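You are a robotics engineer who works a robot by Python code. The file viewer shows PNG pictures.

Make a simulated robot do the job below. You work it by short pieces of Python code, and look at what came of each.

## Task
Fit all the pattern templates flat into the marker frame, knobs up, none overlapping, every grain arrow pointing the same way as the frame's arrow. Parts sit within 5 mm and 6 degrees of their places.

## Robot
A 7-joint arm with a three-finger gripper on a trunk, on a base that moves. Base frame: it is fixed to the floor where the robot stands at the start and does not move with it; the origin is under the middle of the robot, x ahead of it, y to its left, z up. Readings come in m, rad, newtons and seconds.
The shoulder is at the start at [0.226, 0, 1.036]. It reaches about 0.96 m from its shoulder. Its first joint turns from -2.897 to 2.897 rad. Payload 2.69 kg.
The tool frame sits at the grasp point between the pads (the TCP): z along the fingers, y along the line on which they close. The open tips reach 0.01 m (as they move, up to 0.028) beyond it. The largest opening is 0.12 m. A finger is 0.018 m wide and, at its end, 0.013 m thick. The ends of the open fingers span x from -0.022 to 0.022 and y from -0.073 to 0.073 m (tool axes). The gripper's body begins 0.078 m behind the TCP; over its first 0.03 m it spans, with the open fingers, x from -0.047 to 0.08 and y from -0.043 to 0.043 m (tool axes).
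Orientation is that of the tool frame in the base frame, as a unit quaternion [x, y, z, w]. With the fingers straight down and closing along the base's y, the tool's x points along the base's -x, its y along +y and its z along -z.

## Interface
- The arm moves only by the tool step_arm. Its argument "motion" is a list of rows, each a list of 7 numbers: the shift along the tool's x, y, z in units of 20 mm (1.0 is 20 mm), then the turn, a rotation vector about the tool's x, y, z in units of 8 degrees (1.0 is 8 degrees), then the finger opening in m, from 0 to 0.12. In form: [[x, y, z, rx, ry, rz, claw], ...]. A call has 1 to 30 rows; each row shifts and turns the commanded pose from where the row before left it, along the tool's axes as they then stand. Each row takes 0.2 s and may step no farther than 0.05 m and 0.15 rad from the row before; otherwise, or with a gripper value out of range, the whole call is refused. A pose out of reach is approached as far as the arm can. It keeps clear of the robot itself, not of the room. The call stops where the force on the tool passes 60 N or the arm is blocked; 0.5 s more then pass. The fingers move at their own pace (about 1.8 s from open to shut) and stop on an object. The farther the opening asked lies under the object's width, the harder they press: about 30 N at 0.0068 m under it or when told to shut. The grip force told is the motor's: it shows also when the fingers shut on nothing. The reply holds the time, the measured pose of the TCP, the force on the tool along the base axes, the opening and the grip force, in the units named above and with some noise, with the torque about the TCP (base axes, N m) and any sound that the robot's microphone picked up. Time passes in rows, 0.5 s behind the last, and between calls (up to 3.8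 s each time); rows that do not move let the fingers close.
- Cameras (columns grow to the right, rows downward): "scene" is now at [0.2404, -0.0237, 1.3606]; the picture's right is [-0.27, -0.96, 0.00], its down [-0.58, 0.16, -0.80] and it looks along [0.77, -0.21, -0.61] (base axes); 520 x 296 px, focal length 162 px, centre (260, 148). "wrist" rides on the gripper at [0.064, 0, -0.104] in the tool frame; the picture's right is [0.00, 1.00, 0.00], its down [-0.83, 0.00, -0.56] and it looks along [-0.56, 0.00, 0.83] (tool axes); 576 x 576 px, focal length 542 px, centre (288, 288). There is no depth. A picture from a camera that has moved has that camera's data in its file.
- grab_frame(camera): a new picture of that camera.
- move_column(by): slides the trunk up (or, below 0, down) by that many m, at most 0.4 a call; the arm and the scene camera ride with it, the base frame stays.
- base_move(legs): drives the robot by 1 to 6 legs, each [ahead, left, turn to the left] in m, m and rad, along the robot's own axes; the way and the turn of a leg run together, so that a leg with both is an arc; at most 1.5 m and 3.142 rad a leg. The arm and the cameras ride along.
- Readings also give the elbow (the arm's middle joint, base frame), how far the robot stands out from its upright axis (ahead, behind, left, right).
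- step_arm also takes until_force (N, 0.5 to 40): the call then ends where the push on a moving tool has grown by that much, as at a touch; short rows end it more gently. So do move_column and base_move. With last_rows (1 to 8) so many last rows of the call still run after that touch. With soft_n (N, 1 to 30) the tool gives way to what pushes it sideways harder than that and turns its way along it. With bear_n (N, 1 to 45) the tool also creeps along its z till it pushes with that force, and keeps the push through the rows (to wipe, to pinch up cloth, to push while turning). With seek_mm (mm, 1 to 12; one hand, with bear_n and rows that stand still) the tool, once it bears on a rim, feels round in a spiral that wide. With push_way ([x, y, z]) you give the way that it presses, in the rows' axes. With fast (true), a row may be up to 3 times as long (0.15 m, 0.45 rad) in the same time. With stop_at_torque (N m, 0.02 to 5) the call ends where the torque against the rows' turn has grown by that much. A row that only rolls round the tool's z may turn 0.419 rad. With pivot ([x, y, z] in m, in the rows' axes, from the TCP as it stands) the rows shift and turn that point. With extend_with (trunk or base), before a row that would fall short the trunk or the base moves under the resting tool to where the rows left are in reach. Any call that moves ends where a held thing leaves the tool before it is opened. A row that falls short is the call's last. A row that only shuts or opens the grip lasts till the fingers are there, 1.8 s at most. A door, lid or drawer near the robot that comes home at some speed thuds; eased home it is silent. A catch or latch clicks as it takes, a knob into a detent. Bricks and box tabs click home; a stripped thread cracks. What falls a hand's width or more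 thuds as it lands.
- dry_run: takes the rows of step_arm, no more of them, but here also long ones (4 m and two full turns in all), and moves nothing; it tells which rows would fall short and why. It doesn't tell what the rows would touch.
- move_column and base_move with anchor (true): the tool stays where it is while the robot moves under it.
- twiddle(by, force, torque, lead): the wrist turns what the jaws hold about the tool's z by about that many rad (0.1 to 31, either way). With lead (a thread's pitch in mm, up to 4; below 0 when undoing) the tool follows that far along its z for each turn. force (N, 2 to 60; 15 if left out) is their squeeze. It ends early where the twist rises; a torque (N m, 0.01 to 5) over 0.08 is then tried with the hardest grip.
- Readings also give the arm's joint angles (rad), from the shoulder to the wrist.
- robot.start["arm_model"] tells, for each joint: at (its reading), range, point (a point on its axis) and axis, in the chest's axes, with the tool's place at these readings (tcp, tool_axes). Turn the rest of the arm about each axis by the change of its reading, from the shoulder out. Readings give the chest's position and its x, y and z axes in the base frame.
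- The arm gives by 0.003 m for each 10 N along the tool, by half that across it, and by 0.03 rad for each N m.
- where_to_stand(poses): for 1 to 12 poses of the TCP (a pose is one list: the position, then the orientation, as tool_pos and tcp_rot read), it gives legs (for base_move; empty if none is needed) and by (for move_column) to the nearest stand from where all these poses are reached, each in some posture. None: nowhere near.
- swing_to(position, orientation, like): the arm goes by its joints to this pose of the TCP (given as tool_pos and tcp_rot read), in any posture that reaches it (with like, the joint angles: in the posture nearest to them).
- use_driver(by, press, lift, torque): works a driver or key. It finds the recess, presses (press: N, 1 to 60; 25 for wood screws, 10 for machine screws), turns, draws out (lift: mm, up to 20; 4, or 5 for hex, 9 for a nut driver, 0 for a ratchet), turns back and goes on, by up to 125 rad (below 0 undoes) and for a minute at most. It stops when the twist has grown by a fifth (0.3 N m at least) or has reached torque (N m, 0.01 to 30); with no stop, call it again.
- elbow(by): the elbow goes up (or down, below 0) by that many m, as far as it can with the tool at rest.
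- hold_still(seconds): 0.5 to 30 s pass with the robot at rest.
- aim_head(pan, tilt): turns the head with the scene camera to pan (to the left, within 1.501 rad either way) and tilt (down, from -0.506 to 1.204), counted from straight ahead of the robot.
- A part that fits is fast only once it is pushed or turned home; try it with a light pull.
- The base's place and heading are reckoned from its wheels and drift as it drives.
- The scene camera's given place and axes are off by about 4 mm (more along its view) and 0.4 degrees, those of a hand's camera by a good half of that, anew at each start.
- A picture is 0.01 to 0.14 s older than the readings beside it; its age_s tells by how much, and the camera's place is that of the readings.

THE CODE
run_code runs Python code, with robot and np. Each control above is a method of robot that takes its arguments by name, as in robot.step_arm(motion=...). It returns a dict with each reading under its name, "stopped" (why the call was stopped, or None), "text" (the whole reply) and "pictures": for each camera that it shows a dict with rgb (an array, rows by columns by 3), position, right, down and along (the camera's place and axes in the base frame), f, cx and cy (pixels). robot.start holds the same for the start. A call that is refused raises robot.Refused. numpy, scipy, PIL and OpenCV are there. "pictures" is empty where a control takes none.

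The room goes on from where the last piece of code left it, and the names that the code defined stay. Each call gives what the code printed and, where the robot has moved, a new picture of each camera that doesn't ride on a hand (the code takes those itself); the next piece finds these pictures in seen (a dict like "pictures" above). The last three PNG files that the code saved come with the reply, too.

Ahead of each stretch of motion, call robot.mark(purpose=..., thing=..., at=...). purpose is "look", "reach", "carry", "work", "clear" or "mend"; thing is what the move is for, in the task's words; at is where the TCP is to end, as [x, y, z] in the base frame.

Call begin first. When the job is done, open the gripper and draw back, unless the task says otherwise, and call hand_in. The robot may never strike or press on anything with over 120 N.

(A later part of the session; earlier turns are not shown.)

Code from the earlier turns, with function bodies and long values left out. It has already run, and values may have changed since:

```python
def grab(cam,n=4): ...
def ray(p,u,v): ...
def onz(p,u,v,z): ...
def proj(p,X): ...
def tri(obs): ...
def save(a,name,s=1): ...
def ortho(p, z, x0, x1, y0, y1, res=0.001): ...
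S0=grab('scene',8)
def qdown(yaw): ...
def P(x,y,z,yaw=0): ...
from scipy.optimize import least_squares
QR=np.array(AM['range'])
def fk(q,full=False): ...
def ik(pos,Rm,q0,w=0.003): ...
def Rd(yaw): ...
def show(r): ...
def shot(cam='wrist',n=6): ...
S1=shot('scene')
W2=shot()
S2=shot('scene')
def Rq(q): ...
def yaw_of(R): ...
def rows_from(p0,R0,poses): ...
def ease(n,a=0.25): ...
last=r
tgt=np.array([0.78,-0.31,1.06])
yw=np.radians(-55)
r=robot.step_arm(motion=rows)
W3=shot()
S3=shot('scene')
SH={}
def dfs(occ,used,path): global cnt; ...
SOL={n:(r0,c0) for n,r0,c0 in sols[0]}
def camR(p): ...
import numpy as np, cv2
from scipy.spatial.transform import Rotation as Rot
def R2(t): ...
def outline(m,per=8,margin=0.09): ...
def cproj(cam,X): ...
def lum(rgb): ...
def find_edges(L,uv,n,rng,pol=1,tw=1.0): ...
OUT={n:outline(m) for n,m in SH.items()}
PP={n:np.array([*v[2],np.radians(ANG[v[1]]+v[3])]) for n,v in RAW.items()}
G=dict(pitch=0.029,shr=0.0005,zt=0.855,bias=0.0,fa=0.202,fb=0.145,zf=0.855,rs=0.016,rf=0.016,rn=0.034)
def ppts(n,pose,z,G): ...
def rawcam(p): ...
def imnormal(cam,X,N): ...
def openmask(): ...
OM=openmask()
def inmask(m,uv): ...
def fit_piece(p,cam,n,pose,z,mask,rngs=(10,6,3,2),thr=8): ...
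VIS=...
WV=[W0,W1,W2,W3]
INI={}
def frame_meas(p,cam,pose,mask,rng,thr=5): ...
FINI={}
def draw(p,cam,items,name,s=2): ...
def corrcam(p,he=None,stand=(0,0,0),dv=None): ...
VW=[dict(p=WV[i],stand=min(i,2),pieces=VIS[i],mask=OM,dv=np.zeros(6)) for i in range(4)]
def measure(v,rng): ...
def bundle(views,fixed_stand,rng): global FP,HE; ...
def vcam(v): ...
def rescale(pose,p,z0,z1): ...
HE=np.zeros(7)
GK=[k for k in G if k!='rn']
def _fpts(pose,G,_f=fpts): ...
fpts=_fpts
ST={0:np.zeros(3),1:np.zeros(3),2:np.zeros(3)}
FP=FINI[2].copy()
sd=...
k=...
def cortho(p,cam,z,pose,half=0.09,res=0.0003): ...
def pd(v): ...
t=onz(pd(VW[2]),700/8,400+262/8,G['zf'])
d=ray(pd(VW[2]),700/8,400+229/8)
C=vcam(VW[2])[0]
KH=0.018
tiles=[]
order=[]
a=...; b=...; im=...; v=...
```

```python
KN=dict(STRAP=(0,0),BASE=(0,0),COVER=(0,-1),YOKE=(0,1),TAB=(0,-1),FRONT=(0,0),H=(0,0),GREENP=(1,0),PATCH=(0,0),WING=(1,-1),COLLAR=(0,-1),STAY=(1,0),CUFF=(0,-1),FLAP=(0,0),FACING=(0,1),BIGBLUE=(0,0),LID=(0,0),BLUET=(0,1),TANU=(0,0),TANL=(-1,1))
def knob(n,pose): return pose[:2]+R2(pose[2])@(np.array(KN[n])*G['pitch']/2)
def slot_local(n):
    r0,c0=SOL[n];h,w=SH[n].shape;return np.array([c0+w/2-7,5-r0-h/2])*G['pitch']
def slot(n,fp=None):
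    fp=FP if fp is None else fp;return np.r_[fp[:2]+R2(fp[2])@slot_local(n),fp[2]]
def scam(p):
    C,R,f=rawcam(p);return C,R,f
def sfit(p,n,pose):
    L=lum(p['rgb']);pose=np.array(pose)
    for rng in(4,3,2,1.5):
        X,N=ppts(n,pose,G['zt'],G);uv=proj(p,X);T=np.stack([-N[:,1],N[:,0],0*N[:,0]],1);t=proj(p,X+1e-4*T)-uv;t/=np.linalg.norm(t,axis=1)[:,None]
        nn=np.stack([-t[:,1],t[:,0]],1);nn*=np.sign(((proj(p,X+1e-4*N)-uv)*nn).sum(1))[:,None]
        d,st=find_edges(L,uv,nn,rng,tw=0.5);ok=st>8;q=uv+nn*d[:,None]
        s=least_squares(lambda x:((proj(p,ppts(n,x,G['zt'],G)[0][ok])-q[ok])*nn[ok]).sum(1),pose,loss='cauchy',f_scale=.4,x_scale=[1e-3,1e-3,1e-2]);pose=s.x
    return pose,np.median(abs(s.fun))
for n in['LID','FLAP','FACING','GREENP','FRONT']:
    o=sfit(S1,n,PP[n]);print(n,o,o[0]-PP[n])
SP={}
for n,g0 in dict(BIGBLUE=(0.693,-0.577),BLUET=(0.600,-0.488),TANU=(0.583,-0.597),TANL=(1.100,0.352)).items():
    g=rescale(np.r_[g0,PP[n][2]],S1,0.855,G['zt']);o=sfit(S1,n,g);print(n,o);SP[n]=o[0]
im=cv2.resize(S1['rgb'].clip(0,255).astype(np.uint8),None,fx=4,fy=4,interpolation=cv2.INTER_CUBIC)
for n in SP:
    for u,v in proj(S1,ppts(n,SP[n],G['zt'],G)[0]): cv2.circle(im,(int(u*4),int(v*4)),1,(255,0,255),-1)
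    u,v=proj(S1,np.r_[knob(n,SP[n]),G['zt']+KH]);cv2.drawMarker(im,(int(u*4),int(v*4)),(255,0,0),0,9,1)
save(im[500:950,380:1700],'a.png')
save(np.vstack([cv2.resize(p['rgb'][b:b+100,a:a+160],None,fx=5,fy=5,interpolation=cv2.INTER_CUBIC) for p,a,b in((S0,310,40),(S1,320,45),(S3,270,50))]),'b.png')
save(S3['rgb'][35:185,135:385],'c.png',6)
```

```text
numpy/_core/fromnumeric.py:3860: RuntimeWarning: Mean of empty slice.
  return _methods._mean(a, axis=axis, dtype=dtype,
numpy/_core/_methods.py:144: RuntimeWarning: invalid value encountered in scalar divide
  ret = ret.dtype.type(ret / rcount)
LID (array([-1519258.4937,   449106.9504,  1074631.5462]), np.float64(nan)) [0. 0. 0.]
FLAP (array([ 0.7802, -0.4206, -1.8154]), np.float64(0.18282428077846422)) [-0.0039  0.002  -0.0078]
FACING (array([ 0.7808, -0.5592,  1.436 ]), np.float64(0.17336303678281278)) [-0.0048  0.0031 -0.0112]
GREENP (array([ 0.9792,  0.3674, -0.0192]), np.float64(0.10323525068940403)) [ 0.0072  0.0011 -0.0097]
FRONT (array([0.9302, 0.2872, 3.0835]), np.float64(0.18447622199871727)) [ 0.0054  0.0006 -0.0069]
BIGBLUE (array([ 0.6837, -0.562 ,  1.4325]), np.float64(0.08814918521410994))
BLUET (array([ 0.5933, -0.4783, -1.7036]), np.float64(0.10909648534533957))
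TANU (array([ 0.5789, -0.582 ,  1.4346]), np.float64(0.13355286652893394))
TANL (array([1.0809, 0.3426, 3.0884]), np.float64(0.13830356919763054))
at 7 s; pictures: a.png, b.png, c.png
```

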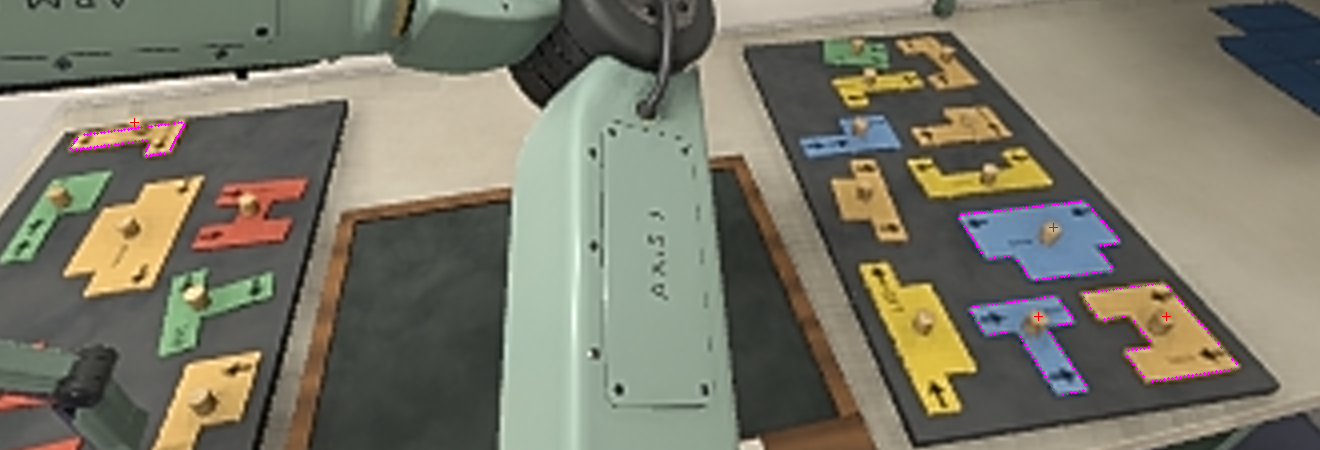

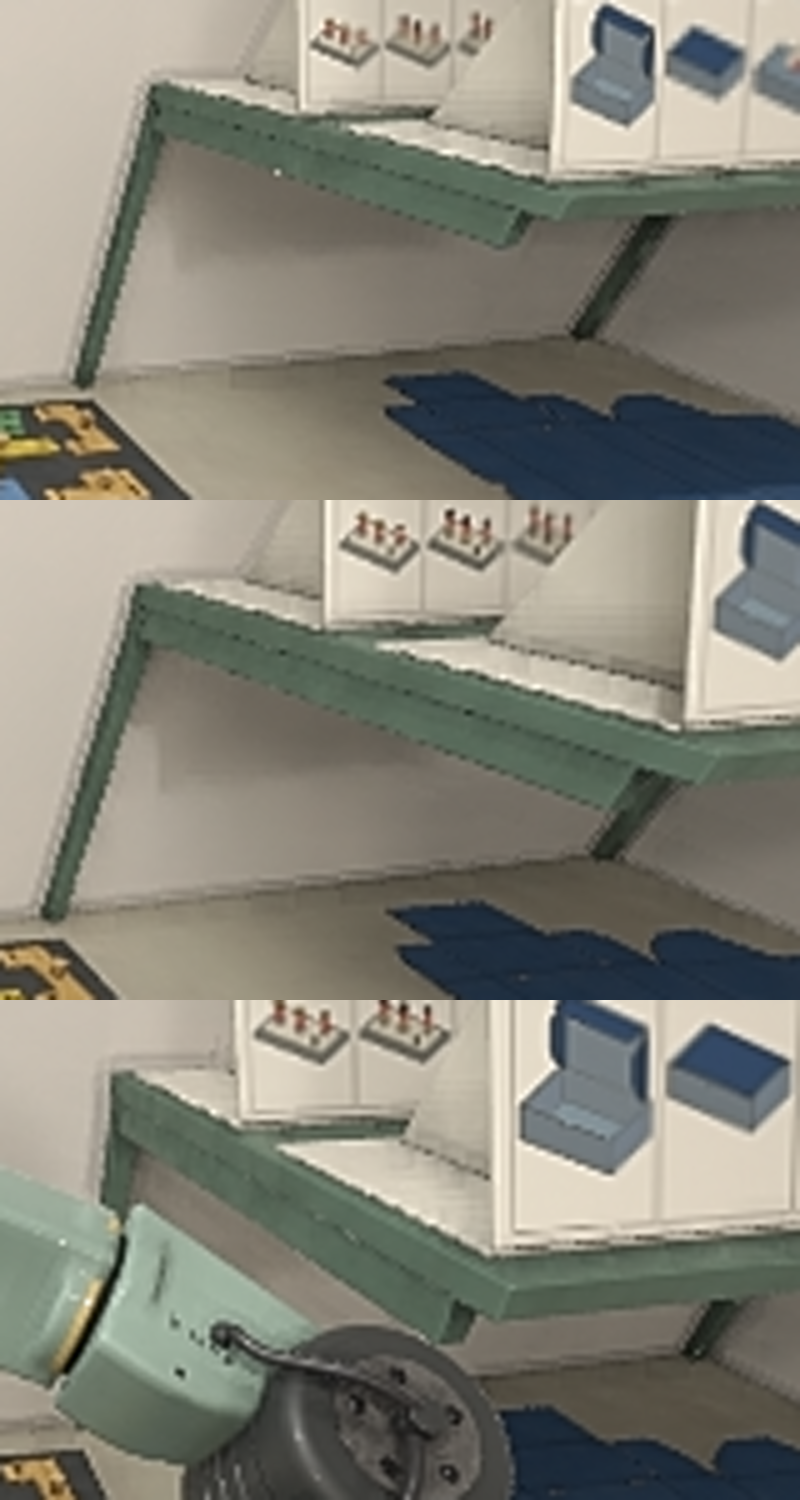

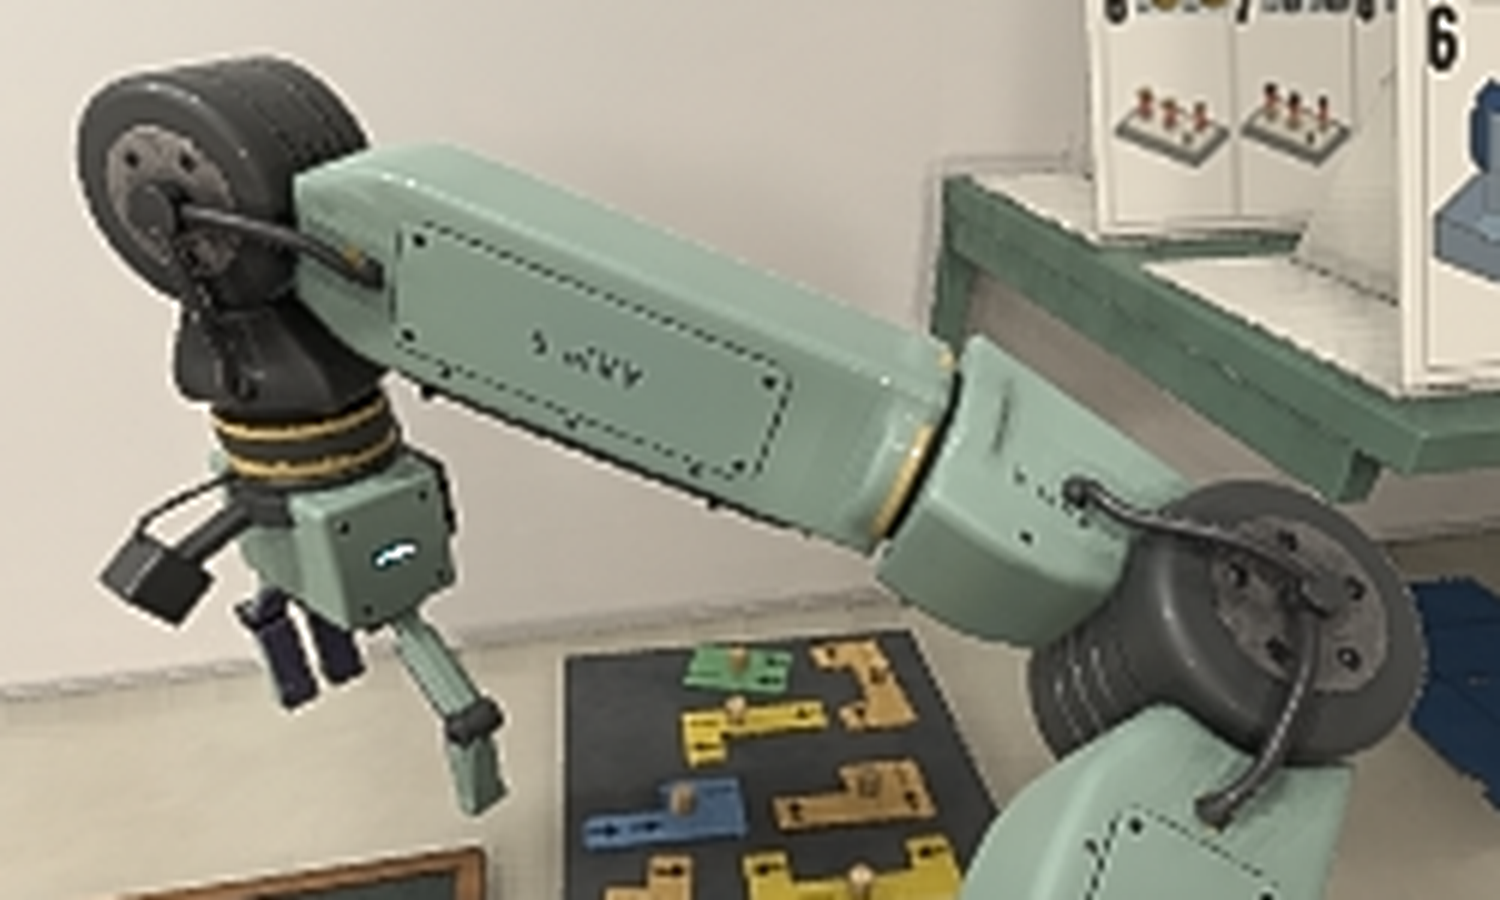

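```python
PP['LID']=np.array([0.635,-0.396,-0.1256])
def scorr(p,x):
    C,R,f=rawcam(p);C=C+R@x[:3];R=R@Rot.from_rotvec(x[3:6]).as_matrix()
    return dict(p,position=C,right=R[:,0],down=R[:,1],along=R[:,2])
SV=[(S0,['BASE','COVER','YOKE','TAB','FRONT','H','GREENP','STAY','CUFF','FLAP','FACING','WING','COLLAR']),(S1,['BASE','COVER','TAB','FRONT','H','GREENP','STAY','CUFF','FLAP','FACING','WING','COLLAR']),(S3,['BASE','COVER','YOKE','TAB','FRONT','H','STAY','CUFF','FLAP','WING','COLLAR'])]
SX=np.zeros(6)
for rng in(3,2,1.5):
    M=[]
    for p0_,ns in SV:
        p=scorr(p0_,SX);L=lum(p['rgb'])
        for n in ns:
            X,N=ppts(n,PP[n],G['zt'],G);uv=proj(p,X);T=np.stack([-N[:,1],N[:,0],0*N[:,0]],1);t=proj(p,X+1e-4*T)-uv;t/=np.linalg.norm(t,axis=1)[:,None]
            nn=np.stack([-t[:,1],t[:,0]],1);nn*=np.sign(((proj(p,X+1e-4*N)-uv)*nn).sum(1))[:,None]
            d,st=find_edges(L,uv,nn,rng,tw=.5);ok=st>10;M.append((p0_,X[ok],(uv+nn*d[:,None])[ok],nn[ok]))
    s=least_squares(lambda x:np.concatenate([((proj(scorr(p,x),X)-q)*nn).sum(1) for p,X,q,nn in M]),SX,loss='cauchy',f_scale=.3,x_scale=1e-3);SX=s.x
print(SX,np.median(abs(s.fun)))
c0,c1,c3=[scorr(p,SX) for p in(S0,S1,S3)]
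for n in['LID','FLAP','BIGBLUE','BLUET','TANU','TANL']:
    o=sfit(c1,n,SP.get(n,PP[n]));print(n,o,PP[n])
    if n!='FLAP': PP[n]=o[0]
def T3(a,b,c): return tri([(c0,310+a[0]/5,40+a[1]/5),(c1,320+b[0]/5,45+(b[1]-500)/5),(c3,270+c[0]/5,50+(c[1]-1000)/5)])
print('beam front bottom',T3((503,248),(606,810),(442,1346)))
print('shelf front bottom',T3((556,219),(703,784),(503,1318)))
print('shelf far top',T3((152,84),(138,585),(113,1073)))
print('post foot',tri([(c0,310+85/5,40+387/5),(c1,320+53/5,45+421/5),(scorr(S2,SX),288,136)]))
print('wall foot',[onz(pd(VW[3]),u/2,v/2,0.856) for u,v in((765,1108),(1150,872))])
qq=np.array(r['joint angles']);tp,RR,pts=fk(qq,True);print(np.array(pts)+r['chest position'],proj(c3,np.array(pts[3:])+r['chest position'])*6-[135*6,35*6])
```

```text
[ 0.0022 -0.0011 -0.0001 -0.0003 -0.0045 -0.0093] 0.17504932203129714
LID (array([ 0.636 , -0.3945, -0.1219]), np.float64(0.23157993976870106)) [ 0.635  -0.396  -0.1256]
FLAP (array([ 0.7837, -0.4227, -1.8054]), np.float64(0.20991019960450158)) [ 0.7841 -0.4226 -1.8076]
BIGBLUE (array([ 0.6888, -0.5661,  1.4452]), np.float64(0.10815779579870402)) [ 0.695  -0.575   1.4486]
BLUET (array([ 0.597 , -0.4827, -1.6926]), np.float64(0.13022052905865503)) [ 0.603  -0.487  -1.6755]
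TANU (array([ 0.5836, -0.5876,  1.4447]), np.float64(0.20494017528799882)) [ 0.585  -0.595   1.4661]
TANL (array([1.0732, 0.343 , 3.1063]), np.float64(0.127554049558967)) [1.1    0.35   3.0892]
beam front bottom (array([ 0.6806, -0.7188,  1.1726]), [array([-0.4, -0.1]), array([0.3, 0.3]), array([ 0.2, -0.2])])
shelf front bottom (array([ 0.6494, -0.7094,  1.2023]), [array([ 0.7, -0. ]), array([-0.6, -0.2]), array([-0.4,  0.2])])
shelf far top (array([ 1.1193, -0.7302,  1.2186]), [array([-0. , -0.1]), array([ 0.1, -0.1]), array([0. , 0.2])])
post foot (array([ 1.1143, -0.7495,  0.8442]), [array([-0.1,  0.1]), array([0.2, 0.1]), array([-0. , -0.2])])
wall foot [array([ 1.1215, -0.6346,  0.856 ]), array([ 1.1383, -0.4088,  0.856 ])]
[[ 0.3752 -0.3549  1.1359]
 [ 0.3752 -0.3549  1.0359]
 [ 0.438  -0.4356  1.0705]
 [ 0.6063 -0.6006  1.1666]
 [ 0.6791 -0.5199  1.2186]
 [ 0.7786 -0.3101  1.2963]
 [ 0.7784 -0.3101  1.2263]] [[1203.4278  659.5366]
 [ 914.9365  453.7412]
 [ 233.4493  179.1981]
 [ 292.5089  385.9686]]
at 7 s; pictures: none, as the robot has not moved
```

```python
def wrap(a): return (a+np.pi)%(2*np.pi)-np.pi
ZG=0.899
def posture(xy,z,yaw,chest,j2=1.9):
    d=np.r_[xy,z]-chest;az=np.arctan2(d[1],d[0]-0.1)
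    q0=np.array([-az+0.8,j2,-1.1,1.7,-1.1,1.7,-1.3]);QR7=QR[6].copy();QR[6]=[-9,9]
    try: q,e=ik(d,Rd(0),q0,w=np.array([1e-4,.01,1e-4,1e-4,1e-4,1e-4,1e-4]))
    finally: QR[6]=QR7
    q[6]-=yaw;return q,e
def fclear(xy,yaw,others,w=0.026):
    if len(others)==0: return 1
    D=(np.array(others)-xy)@Rd(yaw)[:2,:2]
    def box(x0,x1,y0,y1): return np.hypot(np.maximum(0,np.maximum(x0-D[:,0],D[:,0]-x1)),np.maximum(0,np.maximum(y0-D[:,1],D[:,1]-y1)))
    return min(box(-.022,.022,0.005,w/2+.017).min(),box(-.009,.009,-w/2-.017,-0.005).min())-0.007
CH_R=np.array([0.2752,-0.3549,1.036]);CH_L=np.array([0.325,0.14,1.036])
ORDER=['FLAP','STAY','BLUET','BIGBLUE','WING','LID','CUFF','TANU','FACING','PATCH','COLLAR','STRAP','COVER','YOKE','BASE','TAB','FRONT','H','GREENP','TANL']
CHS={n:(CH_R if i<13 else CH_L) for i,n in enumerate(ORDER)}
J7={}
for n in ORDER:
    a,b=knob(n,PP[n]),knob(n,slot(n));qa,ea=posture(a,ZG,0,CHS[n]);qb,eb=posture(b,ZG,0,CHS[n]);J7[n]=(qa[6],qb[6])
    sh=CHS[n][:2]+[0.1,0]
    print(n.ljust(8),a,b,round(np.degrees(wrap(FP[2]-PP[n][2]))),round(np.linalg.norm(a-sh),3),round(np.linalg.norm(b-sh),3),np.round(qa,2),np.round(qb[[3,5,6]],2),np.round(fk(qa,True)[2][3]+CHS[n],2))
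def plan(order,yaw0,placed0=(),verbose=True):
    YS=np.radians(np.arange(-300,181,5));best={yaw0:(0,[])};prev=None
    for i,n in enumerate(order):
        a,b=knob(n,PP[n]),knob(n,slot(n));dth=wrap(FP[2]-PP[n][2]);nb={}
        oa=[knob(m,PP[m]) for m in order[i+1:]];ob=[knob(m,slot(m)) for m in list(placed0)+order[:i]]
        for y1 in YS:
            if abs(J7[n][0]-y1)>2.75: continue
            ca=fclear(a,y1,oa,0.03)
            wall=1.1383+0.074*(a[1]+0.4088)-a[0]-max(0.047,-0.115*np.cos(y1)+0.03*abs(np.sin(y1)))
            if ca<0.006 or wall<0.03: continue
            if n=='COLLAR' and np.sin(y1)>0.3: continue
            for d in (dth,dth-2*np.pi*np.sign(dth)):
                if abs(d)>3.6: continue
                y2=y1+d
                if abs(J7[n][1]-y2)>2.75: continue
                cb=fclear(b,y2,ob,0.022)
                if cb<0.003: continue
                c=abs(d)+300*max(0,0.010-cb)+0.1*abs(y2+0.5)
                k=min(best,key=lambda y:best[y][0]+abs(y-y1)*0.5+max(0,abs(y-y1)-1.5))
                tot=best[k][0]+abs(k-y1)*0.5+max(0,abs(k-y1)-1.5)+c
                if y2 not in nb or tot<nb[y2][0]: nb[y2]=(tot,best[k][1]+[(n,y1,y2,ca,cb)])
        best=nb
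    tot,pl=min(best.values(),key=lambda t:t[0])
    if verbose:
        for n,y1,y2,ca,cb in pl: print(n.ljust(8),round(np.degrees(y1)),round(np.degrees(y2)),round(ca*1e3,1),round(cb*1e3,1),round(J7[n][0]-y1,2),round(J7[n][1]-y2,2))
    return tot,pl
tot,PL=plan(ORDER,np.radians(-55));print(tot)
```

```text
FLAP     [ 0.7841 -0.4226] [ 0.756  -0.2756] 10 0.414 0.389 [ 1.25  1.9  -1.49  2.08 -1.24  1.48 -2.31] [ 2.16  1.48 -1.9 ] [ 0.52 -0.67  1.16]
STAY     [ 0.8761 -0.4666] [ 0.7025 -0.2305] 4 0.513 0.35 [ 1.1   1.9  -1.6   1.72 -1.25  1.49 -2.54] [ 2.28  1.47 -1.69] [ 0.56 -0.64  1.15]
BLUET    [ 0.6109 -0.4844] [ 0.6466 -0.2273] 4 0.269 0.3 [ 1.85  1.9  -1.3   2.52 -1.16  1.46 -2.45] [ 2.43  1.46 -1.55] [ 0.31 -0.69  1.16]
BIGBLUE  [ 0.6888 -0.5661] [ 0.6374 -0.1426] -176 0.378 0.337 [ 1.74  1.9  -1.45  2.2  -1.23  1.48 -2.68] [ 2.32  1.47 -1.35] [ 0.35 -0.7   1.16]
WING     [ 0.9613 -0.5275] [ 0.6159 -0.0293] -176 0.611 0.405 [ 0.93  1.9  -1.75  1.28 -1.2   1.5  -2.83] [ 2.11  1.48 -1.2 ] [ 0.61 -0.61  1.15]
LID      [ 0.636  -0.3945] [ 0.6594 -0.0037] -86 0.264 0.452 [ 1.51  1.9  -1.29  2.54 -1.15  1.46 -2.09] [ 1.95  1.49 -1.32] [ 0.43 -0.69  1.16]
CUFF     [ 0.8596 -0.5996] [0.6494 0.0669] -86 0.543 0.503 [ 1.28  1.9  -1.64  1.6  -1.24  1.5  -2.85] [ 1.76  1.49 -1.31] [ 0.51 -0.67  1.15]
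TANU     [ 0.5836 -0.5876] [0.7309 0.0202] -176 0.312 0.517 [ 2.11  1.9  -1.36  2.4  -1.2   1.47 -2.84] [ 1.71  1.49 -1.51] [ 0.23 -0.66  1.16]
FACING   [ 0.7717 -0.5605] [0.8706 0.0122] -176 0.447 0.617 [ 1.5   1.9  -1.52  1.97 -1.25  1.49 -2.68] [ 1.25  1.5  -1.92] [ 0.44 -0.69  1.15]
PATCH    [ 1.0276 -0.5465] [ 0.8502 -0.0987] -160 0.68 0.54 [ 0.67  1.9  -1.98  0.83 -1.06  1.51 -3.06] [ 1.62  1.5  -1.88] [ 0.67 -0.54  1.14]
COLLAR   [ 0.9819 -0.6546] [ 0.7532 -0.0792] -90 0.677 0.468 [ 0.86  1.9  -1.96  0.86 -1.07  1.51 -3.22] [ 1.89  1.49 -1.61] [ 0.63 -0.59  1.14]
STRAP    [0.6025 0.2623] [ 0.7253 -0.0776] 180 0.658 0.447 [-0.73  1.9  -1.87  1.   -1.13  1.51 -1.47] [ 1.97  1.49 -1.53] [ 0.61 -0.1   1.14]
COVER    [0.7174 0.1708] [ 0.6302 -0.2684] -180 0.627 0.269 [-0.4   1.9  -1.78  1.19 -1.19  1.5  -1.59] [ 2.52  1.46 -1.62] [ 0.68 -0.19  1.15]
YOKE     [0.7716 0.3307] [ 0.6965 -0.09  ] -180 0.396 0.356 [ 0.61  1.9  -1.47  2.14 -1.24  1.48 -1.61] [ 2.27  1.47 -2.76] [ 0.72 -0.03  1.16]
BASE     [0.675  0.2807] [ 0.7468 -0.191 ] 176 0.287 0.462 [ 0.81  1.9  -1.32  2.47 -1.18  1.46 -1.46] [ 1.92  1.49 -3.02] [ 0.68 -0.08  1.16]
TAB      [0.8186 0.1994] [ 0.8191 -0.153 ] 79 0.398 0.491 [ 0.96  1.9  -1.47  2.13 -1.24  1.48 -1.97] [ 1.81  1.49 -2.92] [ 0.65 -0.12  1.16]
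FRONT    [0.9248 0.2867] [ 0.8282 -0.2377] 90 0.521 0.552 [ 0.58  1.9  -1.61  1.69 -1.25  1.49 -2.05] [ 1.56  1.5  -3.15] [ 0.73 -0.02  1.15]
H        [0.9251 0.1804] [0.8147 0.0154] 3 0.502 0.409 [ 0.83  1.9  -1.59  1.77 -1.25  1.49 -2.22] [ 2.1   1.48 -2.45] [ 0.68 -0.09  1.15]
GREENP   [0.986  0.3662] [ 0.7959 -0.0676] -93 0.605 0.425 [ 0.27  1.9  -1.74  1.32 -1.21  1.5  -2.14] [ 2.04  1.48 -2.67] [0.76 0.08 1.15]
TANL     [1.0867 0.3285] [0.79   0.0729] 89 0.688 0.371 [ 0.06  1.9  -2.04  0.76 -1.01  1.51 -2.54] [ 2.22  1.48 -2.26] [0.77 0.15 1.14]
FLAP     -55 -45 62.2 1000.0 -1.35 -1.12
STAY     -45 -41 74.3 41.1 -1.75 -0.97
BLUET    -40 -36 48.4 18.1 -1.75 -0.91
BIGBLUE  -35 -211 40.3 42.5 -2.07 2.33
WING     -210 -26 42.9 81.1 0.84 -0.74
LID      -30 -116 159.8 26.2 -1.57 0.71
CUFF     -120 -206 56.6 28.9 -0.75 2.29
TANU     -210 -26 157.4 44.1 0.82 -1.06
FACING   -30 -206 200.1 103.1 -2.15 1.68
PATCH    -250 -50 72.9 70.2 1.3 -1.01
COLLAR   -50 -140 793.4 56.4 -2.35 0.84
STRAP    -160 20 45.4 9.4 1.33 -1.87
COVER    55 -125 72.0 18.9 -2.55 0.55
YOKE     -125 -305 82.3 10.6 0.57 2.56
BASE     -240 -64 136.0 23.0 2.73 -1.91
TAB      -110 -31 67.5 27.6 -0.05 -2.37
FRONT    -115 -25 68.4 42.9 -0.04 -2.71
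H        -25 -22 155.1 24.1 -1.78 -2.07
GREENP   -20 -113 78.8 12.5 -1.79 -0.71
TANL     -115 -26 1000.0 33.6 -0.54 -1.8
44.926589964412166
at 7 s; pictures: none, as the robot has not moved
```

```python
XG_t=np.array([0.0653,-0.0012,-0.1030])
_M=np.array([[0.0045,-0.8312,-0.556],[1,0.0039,0.0023],[0.0002,-0.556,0.8312]]);_u,_,_v=np.linalg.svd(_M);XG_R=_u@_v
def toolpose(p):
    C,R,_=rawcam(p);Rt=R@XG_R.T;return C-Rt@XG_t,Rt
CMD=dict(p=tgt.copy(),R=Rd(yw),g=0.12,yaw=yw)
STAND=2;HIST=[]
def smooth(t): t=np.clip(t,0,1);return t*t*(3-2*t)
def trap(t,a):
    t=np.clip(t,0,1);v=1/(1-a)
    return np.where(t<a,v*t*t/(2*a),np.where(t>1-a,1-v*(1-t)**2/(2*a),v*(t-a/2)))
def run(poses,**kw):
    """poses: (pos, yaw, grip)"""
    global last
    rows=rows_from(CMD['p'],CMD['R'],[(np.array(p),Rd(y),g) for p,y,g in poses])
    assert len(rows)<=30,len(rows)
    r=robot.step_arm(motion=rows,**kw);last=r
    p,y,g=poses[-1];CMD.update(p=np.array(p,float),R=Rd(y),g=g,yaw=y)
    w=shot(n=3);tp,tR=toolpose(w);w['r']={k:v for k,v in r.items() if k!='pictures'};w['cmd']=dict(CMD);w['stand']=STAND;HIST.append(w)
    print('t %.1f'%r['time_s'],'stop:',r['stopped'],'| tool',tp,'err mm',np.round((tp-CMD['p'])*1e3,2),'mrad',np.round(Rot.from_matrix(tR@CMD['R'].T).as_rotvec()*1e3,1),'| F',r['wrist_force'],'w',r['gripper_width'],r['grasp_force'],'| elbow',r['elbow'],'q',np.round(r['joint angles'],2),r.get('sound',''))
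    return w
def travel(p1,y1,g,zc=None,nup=2.0,ndn=2.5,g0=None):
    """rise to zc, cross over while turning, sink to p1; one flowing path"""
    p0=CMD['p'];y0=CMD['yaw'];p1=np.array(p1,float);zc=max(p0[2],p1[2]) if zc is None else zc
    up=zc-p0[2]>1e-4;dn=zc-p1[2]>1e-4
    sh=np.array(last['chest position'][:2])+[0.1,0]
    s=np.linspace(0,1,101);XY=p0[:2]+s[:,None]*(p1[:2]-p0[:2]);rr=np.linalg.norm(XY-sh,axis=1)
    rmin=np.minimum(0.30,rr[0]+(rr[-1]-rr[0])*s);k=((rmin-rr)[1:-1]/(4*s*(1-s))[1:-1]).max()
    if k>0: XY=XY+(XY-sh)/rr[:,None]*(k*4*s*(1-s))[:,None]
    dist=np.linalg.norm(np.diff(XY,axis=0),axis=1).sum()
    base=max(dist/0.042,abs(y1-y0)/0.146,1.5);acc=2.5;nl=base+acc
    t0=nup*0.7 if up else 0;T=t0+nl+(ndn*0.75 if dn else 0);N=int(np.ceil(T));nl+=N-T
    out=[]
    for i in range(1,N+1):
        f=float(trap((i-t0)/nl,min(.5,acc/nl)));xy=[np.interp(f,s,XY[:,0]),np.interp(f,s,XY[:,1])]
        z=zc-(zc-p0[2])*(1-smooth(i/(nup+0.6)))-(zc-p1[2])*smooth((i-(N-ndn-0.5))/(ndn+0.5))
        out.append((np.r_[xy,z],y0+(y1-y0)*f,g if (g0 is None or i>nup) else g0))
    return out
PLAN={n:(y1,y2) for n,y1,y2,_,_ in PL}
n='FLAP';a=knob(n,PP[n]);p0=CMD['p'].copy();p1=np.r_[a,0.930]
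poses=[(p0+(p1-p0)*np.array([smooth(s*1.15),smooth(s*1.15),smooth(s)]),yw+(PLAN[n][0]-yw)*smooth(s),0.032) for s in np.arange(1,9)/8]
robot.mark(purpose='reach',thing='flap template',at=[*a,ZG])
w=run(poses);print(last['pictures'].keys())
draw(w,corrcam(w),[(ppts(m,PP[m],G['zt'],G)[0],(0,0,255)) for m in VIS[3]]+[(np.array([np.r_[a,G['zt']+KH]]),(255,0,0))],'a.png')
```

```text
t 9.2 stop: None | tool [ 0.7832 -0.425   0.9316] err mm [-0.9  -2.39  1.63] mrad [-0.1  2.  -1.4] | F [0.0, 0.6, -0.2] w 0.0324 0.1 | elbow [0.5259, -0.6756, 1.1173] q [ 1.22  1.77 -1.34  2.05 -1.28  1.68 -1.31] 
dict_keys([])
at 9 s; pictures: scene, a.png
```

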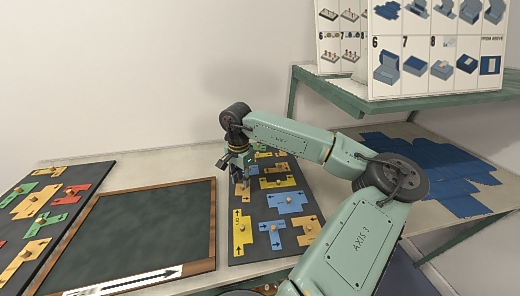

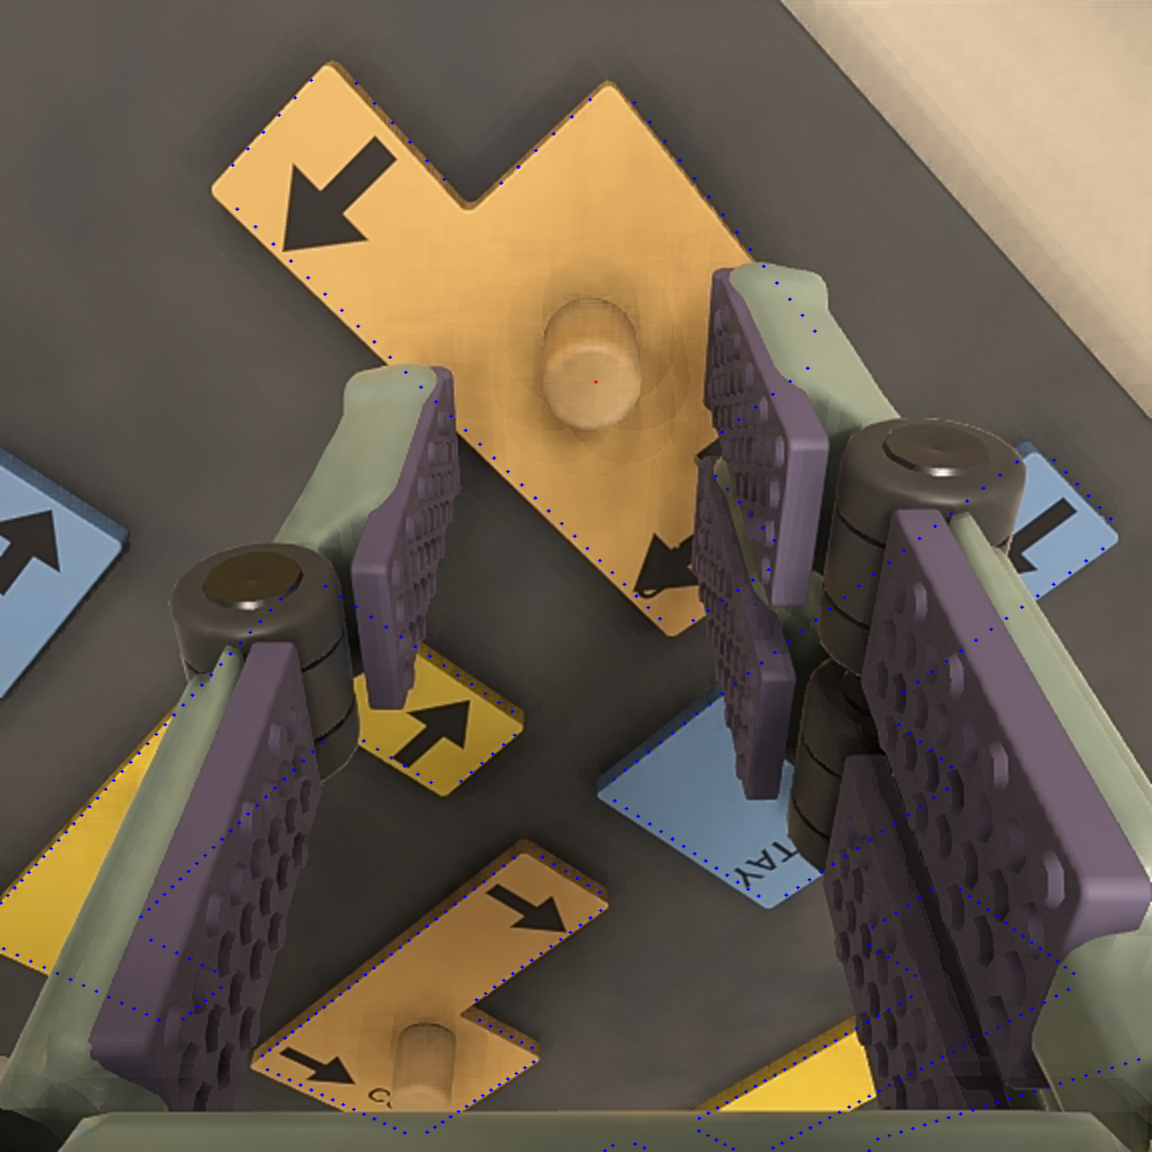

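```python
def fmask(wd):
    # finger outlines traced at 32 mm (picture scale 2), shifted with the opening
    L=np.array([[462,358],[468,492],[425,660],[412,715],[366,722],[330,790],[275,1010],[245,1125],[-400,1125],[-20,1075],[165,690],[162,590],[205,545],[268,528],[336,410],[340,368],[400,355]],float)
    Rr=np.array([[702,262],[760,252],[830,268],[838,312],[905,408],[985,418],[1032,462],[1022,560],[1160,800],[1600,1125],[868,1125],[815,885],[782,830],[778,808],[738,808],[684,570],[686,452],[697,400]],float)
    m=np.ones((576,576),np.uint8);m[549:]=0
    for Pp,sg in((L,-1),(Rr,1)):
        Q=Pp.copy();k=np.interp(Q[:,1],[260,480,700,1100],[8.0,8.5,10.0,8.0]);Q[:,0]+=sg*k*(wd-0.032)/2*1e3
        cv2.fillPoly(m,[np.round(Q/2).astype(np.int32)],0)
    m=cv2.erode(m,np.ones((7,7),np.uint8));m[:3]=0;m[:,:3]=0;m[:,-3:]=0;return m
def knobmask(m,cam,items):
    m=m.copy();t=np.linspace(0,2*np.pi,16,endpoint=False);c=np.c_[np.cos(t),np.sin(t)]*0.008
    for xy,z in items:
        X=np.vstack([np.c_[c+xy,np.full(16,zz)] for zz in(z,z+KH+0.001)])
        if ((X-cam[0])@cam[1][:,2]).min()<0.03: continue
        cv2.fillConvexPoly(m,cv2.convexHull(np.round(cproj(cam,X)).astype(np.int32)),0)
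    return m
ns=['FLAP','STAY','CUFF','FACING','BIGBLUE','WING']
m=knobmask(fmask(0.032),corrcam(w),[(knob(k,PP[k]),G['zt']) for k in ns])
VW[3]['pieces']=[k for k in VIS[3] if k!='LID'];lid=PP['LID'].copy()
VW.append(dict(p=w,stand=2,pieces=['FLAP','STAY','CUFF','FACING','WING'],mask=m,dv=np.zeros(6)))
for rng in(6,3,2):
    s,sd=bundle(VW,2,rng);print(s.cost,len(s.fun),np.median(abs(s.fun))*.5)
def rep():
    print({k:(round(G[k],5),round(e,5)) for k,e in zip(GK,sd)});print('HE',HE,sd[len(GK):len(GK)+7],'FP',FP,ST,VW[-1]['dv'])
rep()
v=VW[-1];im=draw(w,vcam(v),[(ppts(k,PP[k],G['zt'],G)[0],(0,0,255)) for k in ns],None)
im[cv2.resize(m,None,fx=2,fy=2,interpolation=0)==0]//=2;save(im,'a.png')
C,R,f=corrcam(w);tp,tR=toolpose(w);Ct=tR.T@(C-tp);Rt=tR.T@R;print('cam in tool',Ct)
for (u,vv),y in[((452,370),-.0162),((459,482),-.0162),((713,270),.0162),((705,402),.0162),((697,460),.0162),((693,562),.0162)]:
    d=Rt@np.array([(u/2-288)/f,(vv/2-288)/f,1]);print(Ct+d*(y-Ct[1])/d[1], Ct+d*(0.028-Ct[2])/d[2])
print(knob('FLAP',PP['FLAP']),tR.T@(np.r_[knob('FLAP',PP['FLAP']),G['zt']+KH]-tp))
```

```text
248.9566804644125 2725 0.09370547460851708
133.6796768505637 2715 0.08926852424237908
126.090496381417 2711 0.08863167077043962
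{'pitch': (np.float64(0.02795), np.float64(6e-05)), 'shr': (np.float64(0.00074), np.float64(4e-05)), 'zt': (np.float64(0.86917), np.float64(0.00262)), 'bias': (np.float64(0.14977), np.float64(0.04654)), 'fa': (np.float64(0.19602), np.float64(0.00046)), 'fb': (np.float64(0.14037), np.float64(0.00031)), 'zf': (np.float64(0.86631), np.float64(0.00264)), 'rs': (np.float64(0.01573), np.float64(8e-05)), 'rf': (np.float64(0.01565), np.float64(7e-05))}
HE [-0.0009 -0.0008 -0.0012  0.0003  0.0009  0.0037  0.0008] [0.0008 0.0015 0.0022 0.0008 0.0014 0.002  0.0016] FP [ 0.7373 -0.1075 -1.6299] {0: array([ 0.0018, -0.0022,  0.0033]), 1: array([-0.0004, -0.0015,  0.0017]), 2: array([0., 0., 0.])} [ 0.      0.0004 -0.0003  0.0004  0.0003  0.0005]
cam in tool [ 0.0666 -0.0021 -0.1036]
[ 0.016  -0.0162  0.0156] [ 0.0107 -0.0177  0.028 ]
[ 0.0012 -0.0162  0.0153] [-0.0058 -0.0177  0.028 ]
[0.0212 0.0162 0.036 ] [0.0238 0.0152 0.028 ]
[0.0034 0.0162 0.0343] [0.0062 0.0154 0.028 ]
[-0.0078  0.0162  0.0384] [-0.0023  0.0149  0.028 ]
[-0.0231  0.0162  0.0345] [-0.0189  0.0153  0.028 ]
[ 0.783  -0.4232] [0.0015 0.0009 0.0445]
at 9 s; pictures: a.png
```

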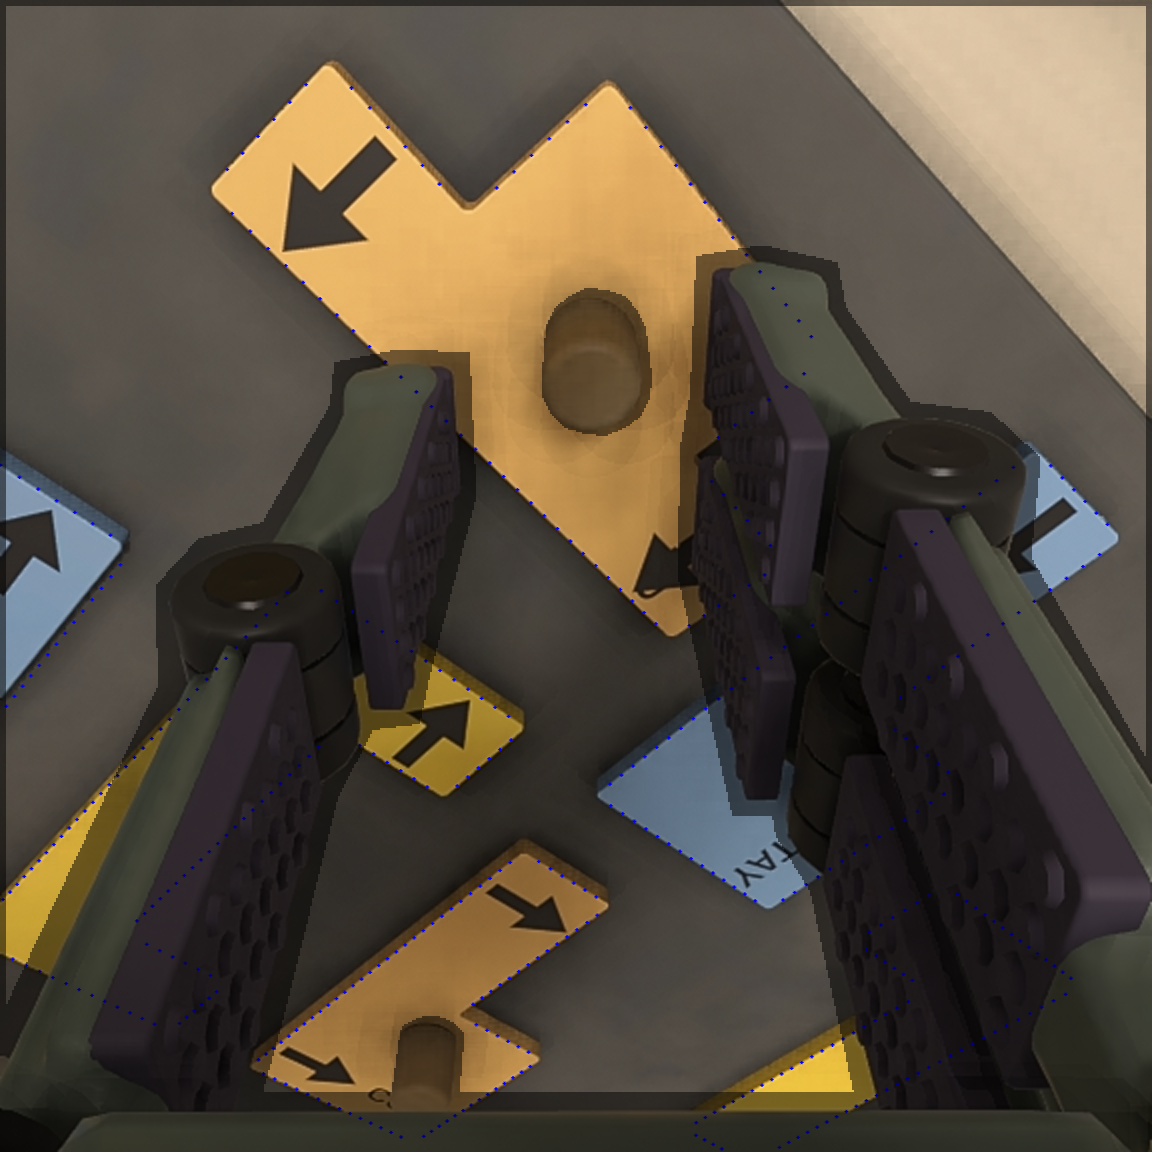

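```python
TCPC=Rt.T@(np.array([0.0024,-0.0012,0.0])-Ct)
def wcam(w): return corrcam(w,None,ST[w['stand']])
def tcp(w,cam=None):
    C,R,_=wcam(w) if cam is None else cam
    R0c=rawcam(w)[1];tR=R@Rot.from_rotvec(HE[3:6]).as_matrix().T@XG_R.T
    return C+R@TCPC,tR
def sync(w,cam=None):
    p,R=tcp(w,cam);CMD.update(p=p,R=R,yaw=CMD['yaw']+wrap(yaw_of(R)-CMD['yaw']))
def run(poses,**kw):
    global last
    rows=rows_from(CMD['p'],CMD['R'],[(np.array(p),Rd(y),g) for p,y,g in poses])
    assert len(rows)<=30,len(rows)
    r=robot.step_arm(motion=rows,**kw);last=r
    p,y,g=poses[-1];CMD.update(p=np.array(p,float),R=Rd(y),g=g,yaw=y)
    w=shot(n=3);w['r']={k:v for k,v in r.items() if k!='pictures'};w['cmd']=dict(CMD);w['stand']=STAND;HIST.append(w);tp,tR=tcp(w)
    extra=[l for l in r['text'].split('\n') if l.split(':')[0] not in KNOWN]
    print('t %.1f'%r['time_s'],r['stopped'],'| tcp',tp,'err',np.round((tp-CMD['p'])*1e3,2),np.round(Rot.from_matrix(tR@CMD['R'].T).as_rotvec()*1e3,1),'| F',r['wrist_force'],'w',r['gripper_width'],r['grasp_force'],'| el',np.round(r['elbow'],2),'q',np.round(r['joint angles'],2),extra)
    sync(w);return w
KNOWN={l.split(':')[0] for l in last['text'].split('\n')}
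sync(w,vcam(VW[-1]));print(CMD)
TIP=0.028;GAP=0.004
a=knob('FLAP',PP['FLAP']);p0=CMD['p'].copy();p1=np.r_[a,G['zt']+TIP+GAP];y=PLAN['FLAP'][0]
poses=[(p0+(p1-p0)*np.array([min(1,2*s),min(1,2*s),s]),y,0.032) for s in(0.2,0.5,0.8,1.0)]+[(p1,y,0.006)]
w=run(poses,until_force=12)
save(w['rgb'],'a.png',2)
```

```text
{'p': array([ 0.7808, -0.4233,  0.9313]), 'R': array([[-0.5729,  0.8196, -0.0024],
       [ 0.8197,  0.5729,  0.0003],
       [ 0.0016, -0.0018, -1.    ]]), 'g': 0.032, 'yaw': np.float64(-0.9608017859119287)}
t 11.7 None | tcp [ 0.7827 -0.4229  0.9006] err [-0.29  0.34 -0.6 ] [-0.2 -4.6 -1.2] | F [-0.3, -0.7, 0.0] w 0.0141 23.4 | el [ 0.53 -0.67  1.1 ] q [ 1.22  1.73 -1.4   2.08 -1.35  1.64 -1.3 ] []
at 12 s; pictures: scene, a.png
```

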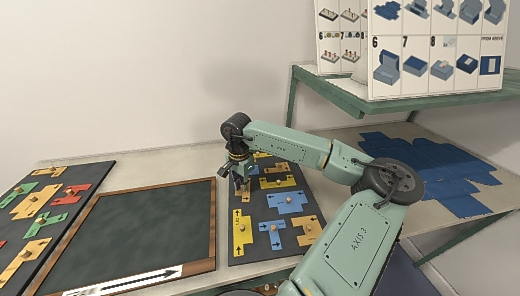

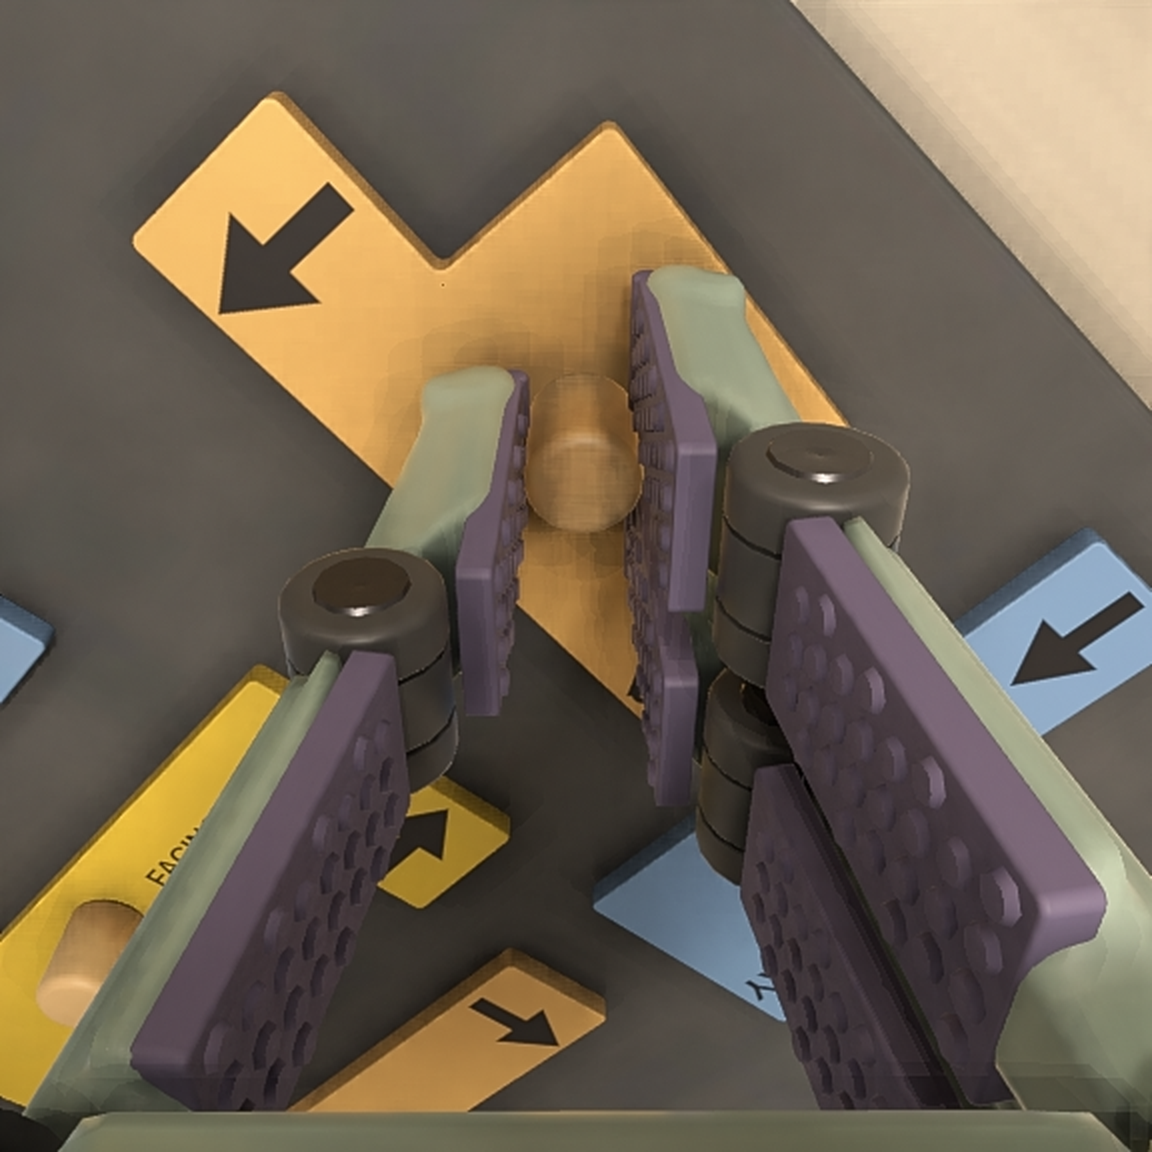

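```python
TH=0.004
G['zp']=G['zf']-0.0004
for n in list(SH): OUT[n+'@']=OUT[n]=outline(SH[n],per=12,margin=0.07)
ONMAT=set(SH);PLACED={}
def cellmask(m,cam,n,pose,z,grow=0.0012):
    m=m.copy();S=SH[n];h,w_=S.shape;hp=G['pitch']/2+grow-G['shr']
    for r_,c_ in zip(*np.nonzero(S)):
        q=(np.array([c_+.5-w_/2,h/2-r_-.5])*G['pitch']+np.array([[1,1],[1,-1],[-1,-1],[-1,1]])*hp)@R2(pose[2]).T+pose[:2]
        X=np.vstack([np.c_[q,np.full(4,zz)] for zz in(z,z-TH)])
        if ((X-cam[0])@cam[1][:,2]).min()<0.03: continue
        cv2.fillConvexPoly(m,cv2.convexHull(np.round(cproj(cam,X)).astype(np.int32)),0)
    return m
def basemask(w,cam,held=None):
    m=fmask(w['r']['gripper_width'])
    return knobmask(m,cam,[(knob(k,PP[k]),G['zt']) for k in ONMAT if k!=held]+[(knob(k,PLACED[k]),G['zp']) for k in PLACED if k!=held])
def pts6(n,x):
    """x: knob foot x,y,z, heading, tilt about x, tilt about y"""
    P_,N_=OUT[n];Q=P_*G['pitch']-N_*G['shr']-np.array(KN[n])*G['pitch']/2
    R=Rot.from_rotvec([x[4],x[5],0]).as_matrix()@Rot.from_euler('z',x[3]).as_matrix()
    return np.c_[Q,0*Q[:,0]]@R.T+x[:3],np.c_[N_,0*Q[:,0]]@R.T
def pose_of(n,x): return np.r_[x[:2]-R2(x[3])@(np.array(KN[n])*G['pitch']/2),x[3]]
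def edge_obs(L,cam,X,N,mask,rng,thr=6,pol=1):
    front=(X-cam[0])@cam[1][:,2]>0.04
    uv,nn=imnormal(cam,X,N);ok=front&inmask(mask,uv)
    q=uv.copy()
    if ok.any():
        d,st=find_edges(L,uv[ok],nn[ok],rng,pol);q[ok]+=nn[ok]*d[:,None];ok[np.nonzero(ok)[0][st<=thr]]=False
    wv=((cproj(cam,X-[0,0,TH])-uv)*nn).sum(1);ok&=~((wv>0.3)&(wv<2.0))
    return ok,q,nn
def rob(e): e=e/0.3;return 0.5*np.sign(e)*np.sqrt(2*np.log1p(e*e/2))
def fit6(w,cam,n,x0,sig,mask,rngs=(14,8,4,2.5)):
    L=lum(w['rgb']);x=np.array(x0,float)
    for rng in rngs:
        X,N=pts6(n,x);ok,q,nn=edge_obs(L,cam,X,N,mask,rng);k=max(1,rng/3)
        sg=np.array(sig)*([1,1,.05,1,.05,.05] if rng>5 else 1)
        s=least_squares(lambda x:np.r_[rob((((cproj(cam,pts6(n,x)[0][ok])-q[ok])*nn[ok]).sum(1)+G['bias'])/k),(x-x0)/sg],x,x_scale=[1e-3]*3+[1e-2]*3);x=s.x
    e=((cproj(cam,pts6(n,x)[0][ok])-q[ok])*nn[ok]).sum(1)+G['bias']
    return x,np.sqrt(np.diag(np.linalg.inv(s.jac.T@s.jac))),int((abs(e)<0.7).sum()),int(ok.sum()),float(np.median(abs(e)))
def to_hand(w,cam,x):
    p,R=tcp(w,cam);Rp=Rot.from_rotvec([x[4],x[5],0]).as_matrix()@Rot.from_euler('z',x[3]).as_matrix()
    return R.T@(x[:3]-p),R.T@Rp
def from_hand(p,R,h):
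    Rp=R@h[1];z=Rp[:,2];rv=np.array([-z[1],z[0],0]);M=Rot.from_rotvec(rv).as_matrix().T@Rp
    return np.r_[p+R@h[0],np.arctan2(M[1,0],M[0,0]),rv[:2]]
n='FLAP';cam=wcam(w);m=basemask(w,cam,n);p_,R_=tcp(w);m=knobmask(m,cam,[(p_[:2],G['zt'])])
x0=np.r_[p_[:2],G['zt'],PP[n][2],0,0]
o=fit6(w,cam,n,x0,[.003,.003,.001,.05,.005,.005],m);print(o,o[0]-np.r_[knob(n,PP[n]),G['zt'],PP[n][2],0,0])
HAND=to_hand(w,cam,o[0]);print(HAND[0])
im=draw(w,cam,[(pts6(n,o[0])[0],(0,0,255))],None);im[cv2.resize(m,None,fx=2,fy=2,interpolation=0)==0]//=2;save(im,'a.png')
```

```text
(array([ 0.7836, -0.4232,  0.8691, -1.8299,  0.0013, -0.0003]), array([0.    , 0.0002, 0.0004, 0.0021, 0.0035, 0.0042]), 56, 56, 0.03537670382984104) [ 0.0007  0.     -0.0001 -0.0189  0.0013 -0.0003]
[-0.0007  0.0005  0.0315]
at 12 s; pictures: a.png
```

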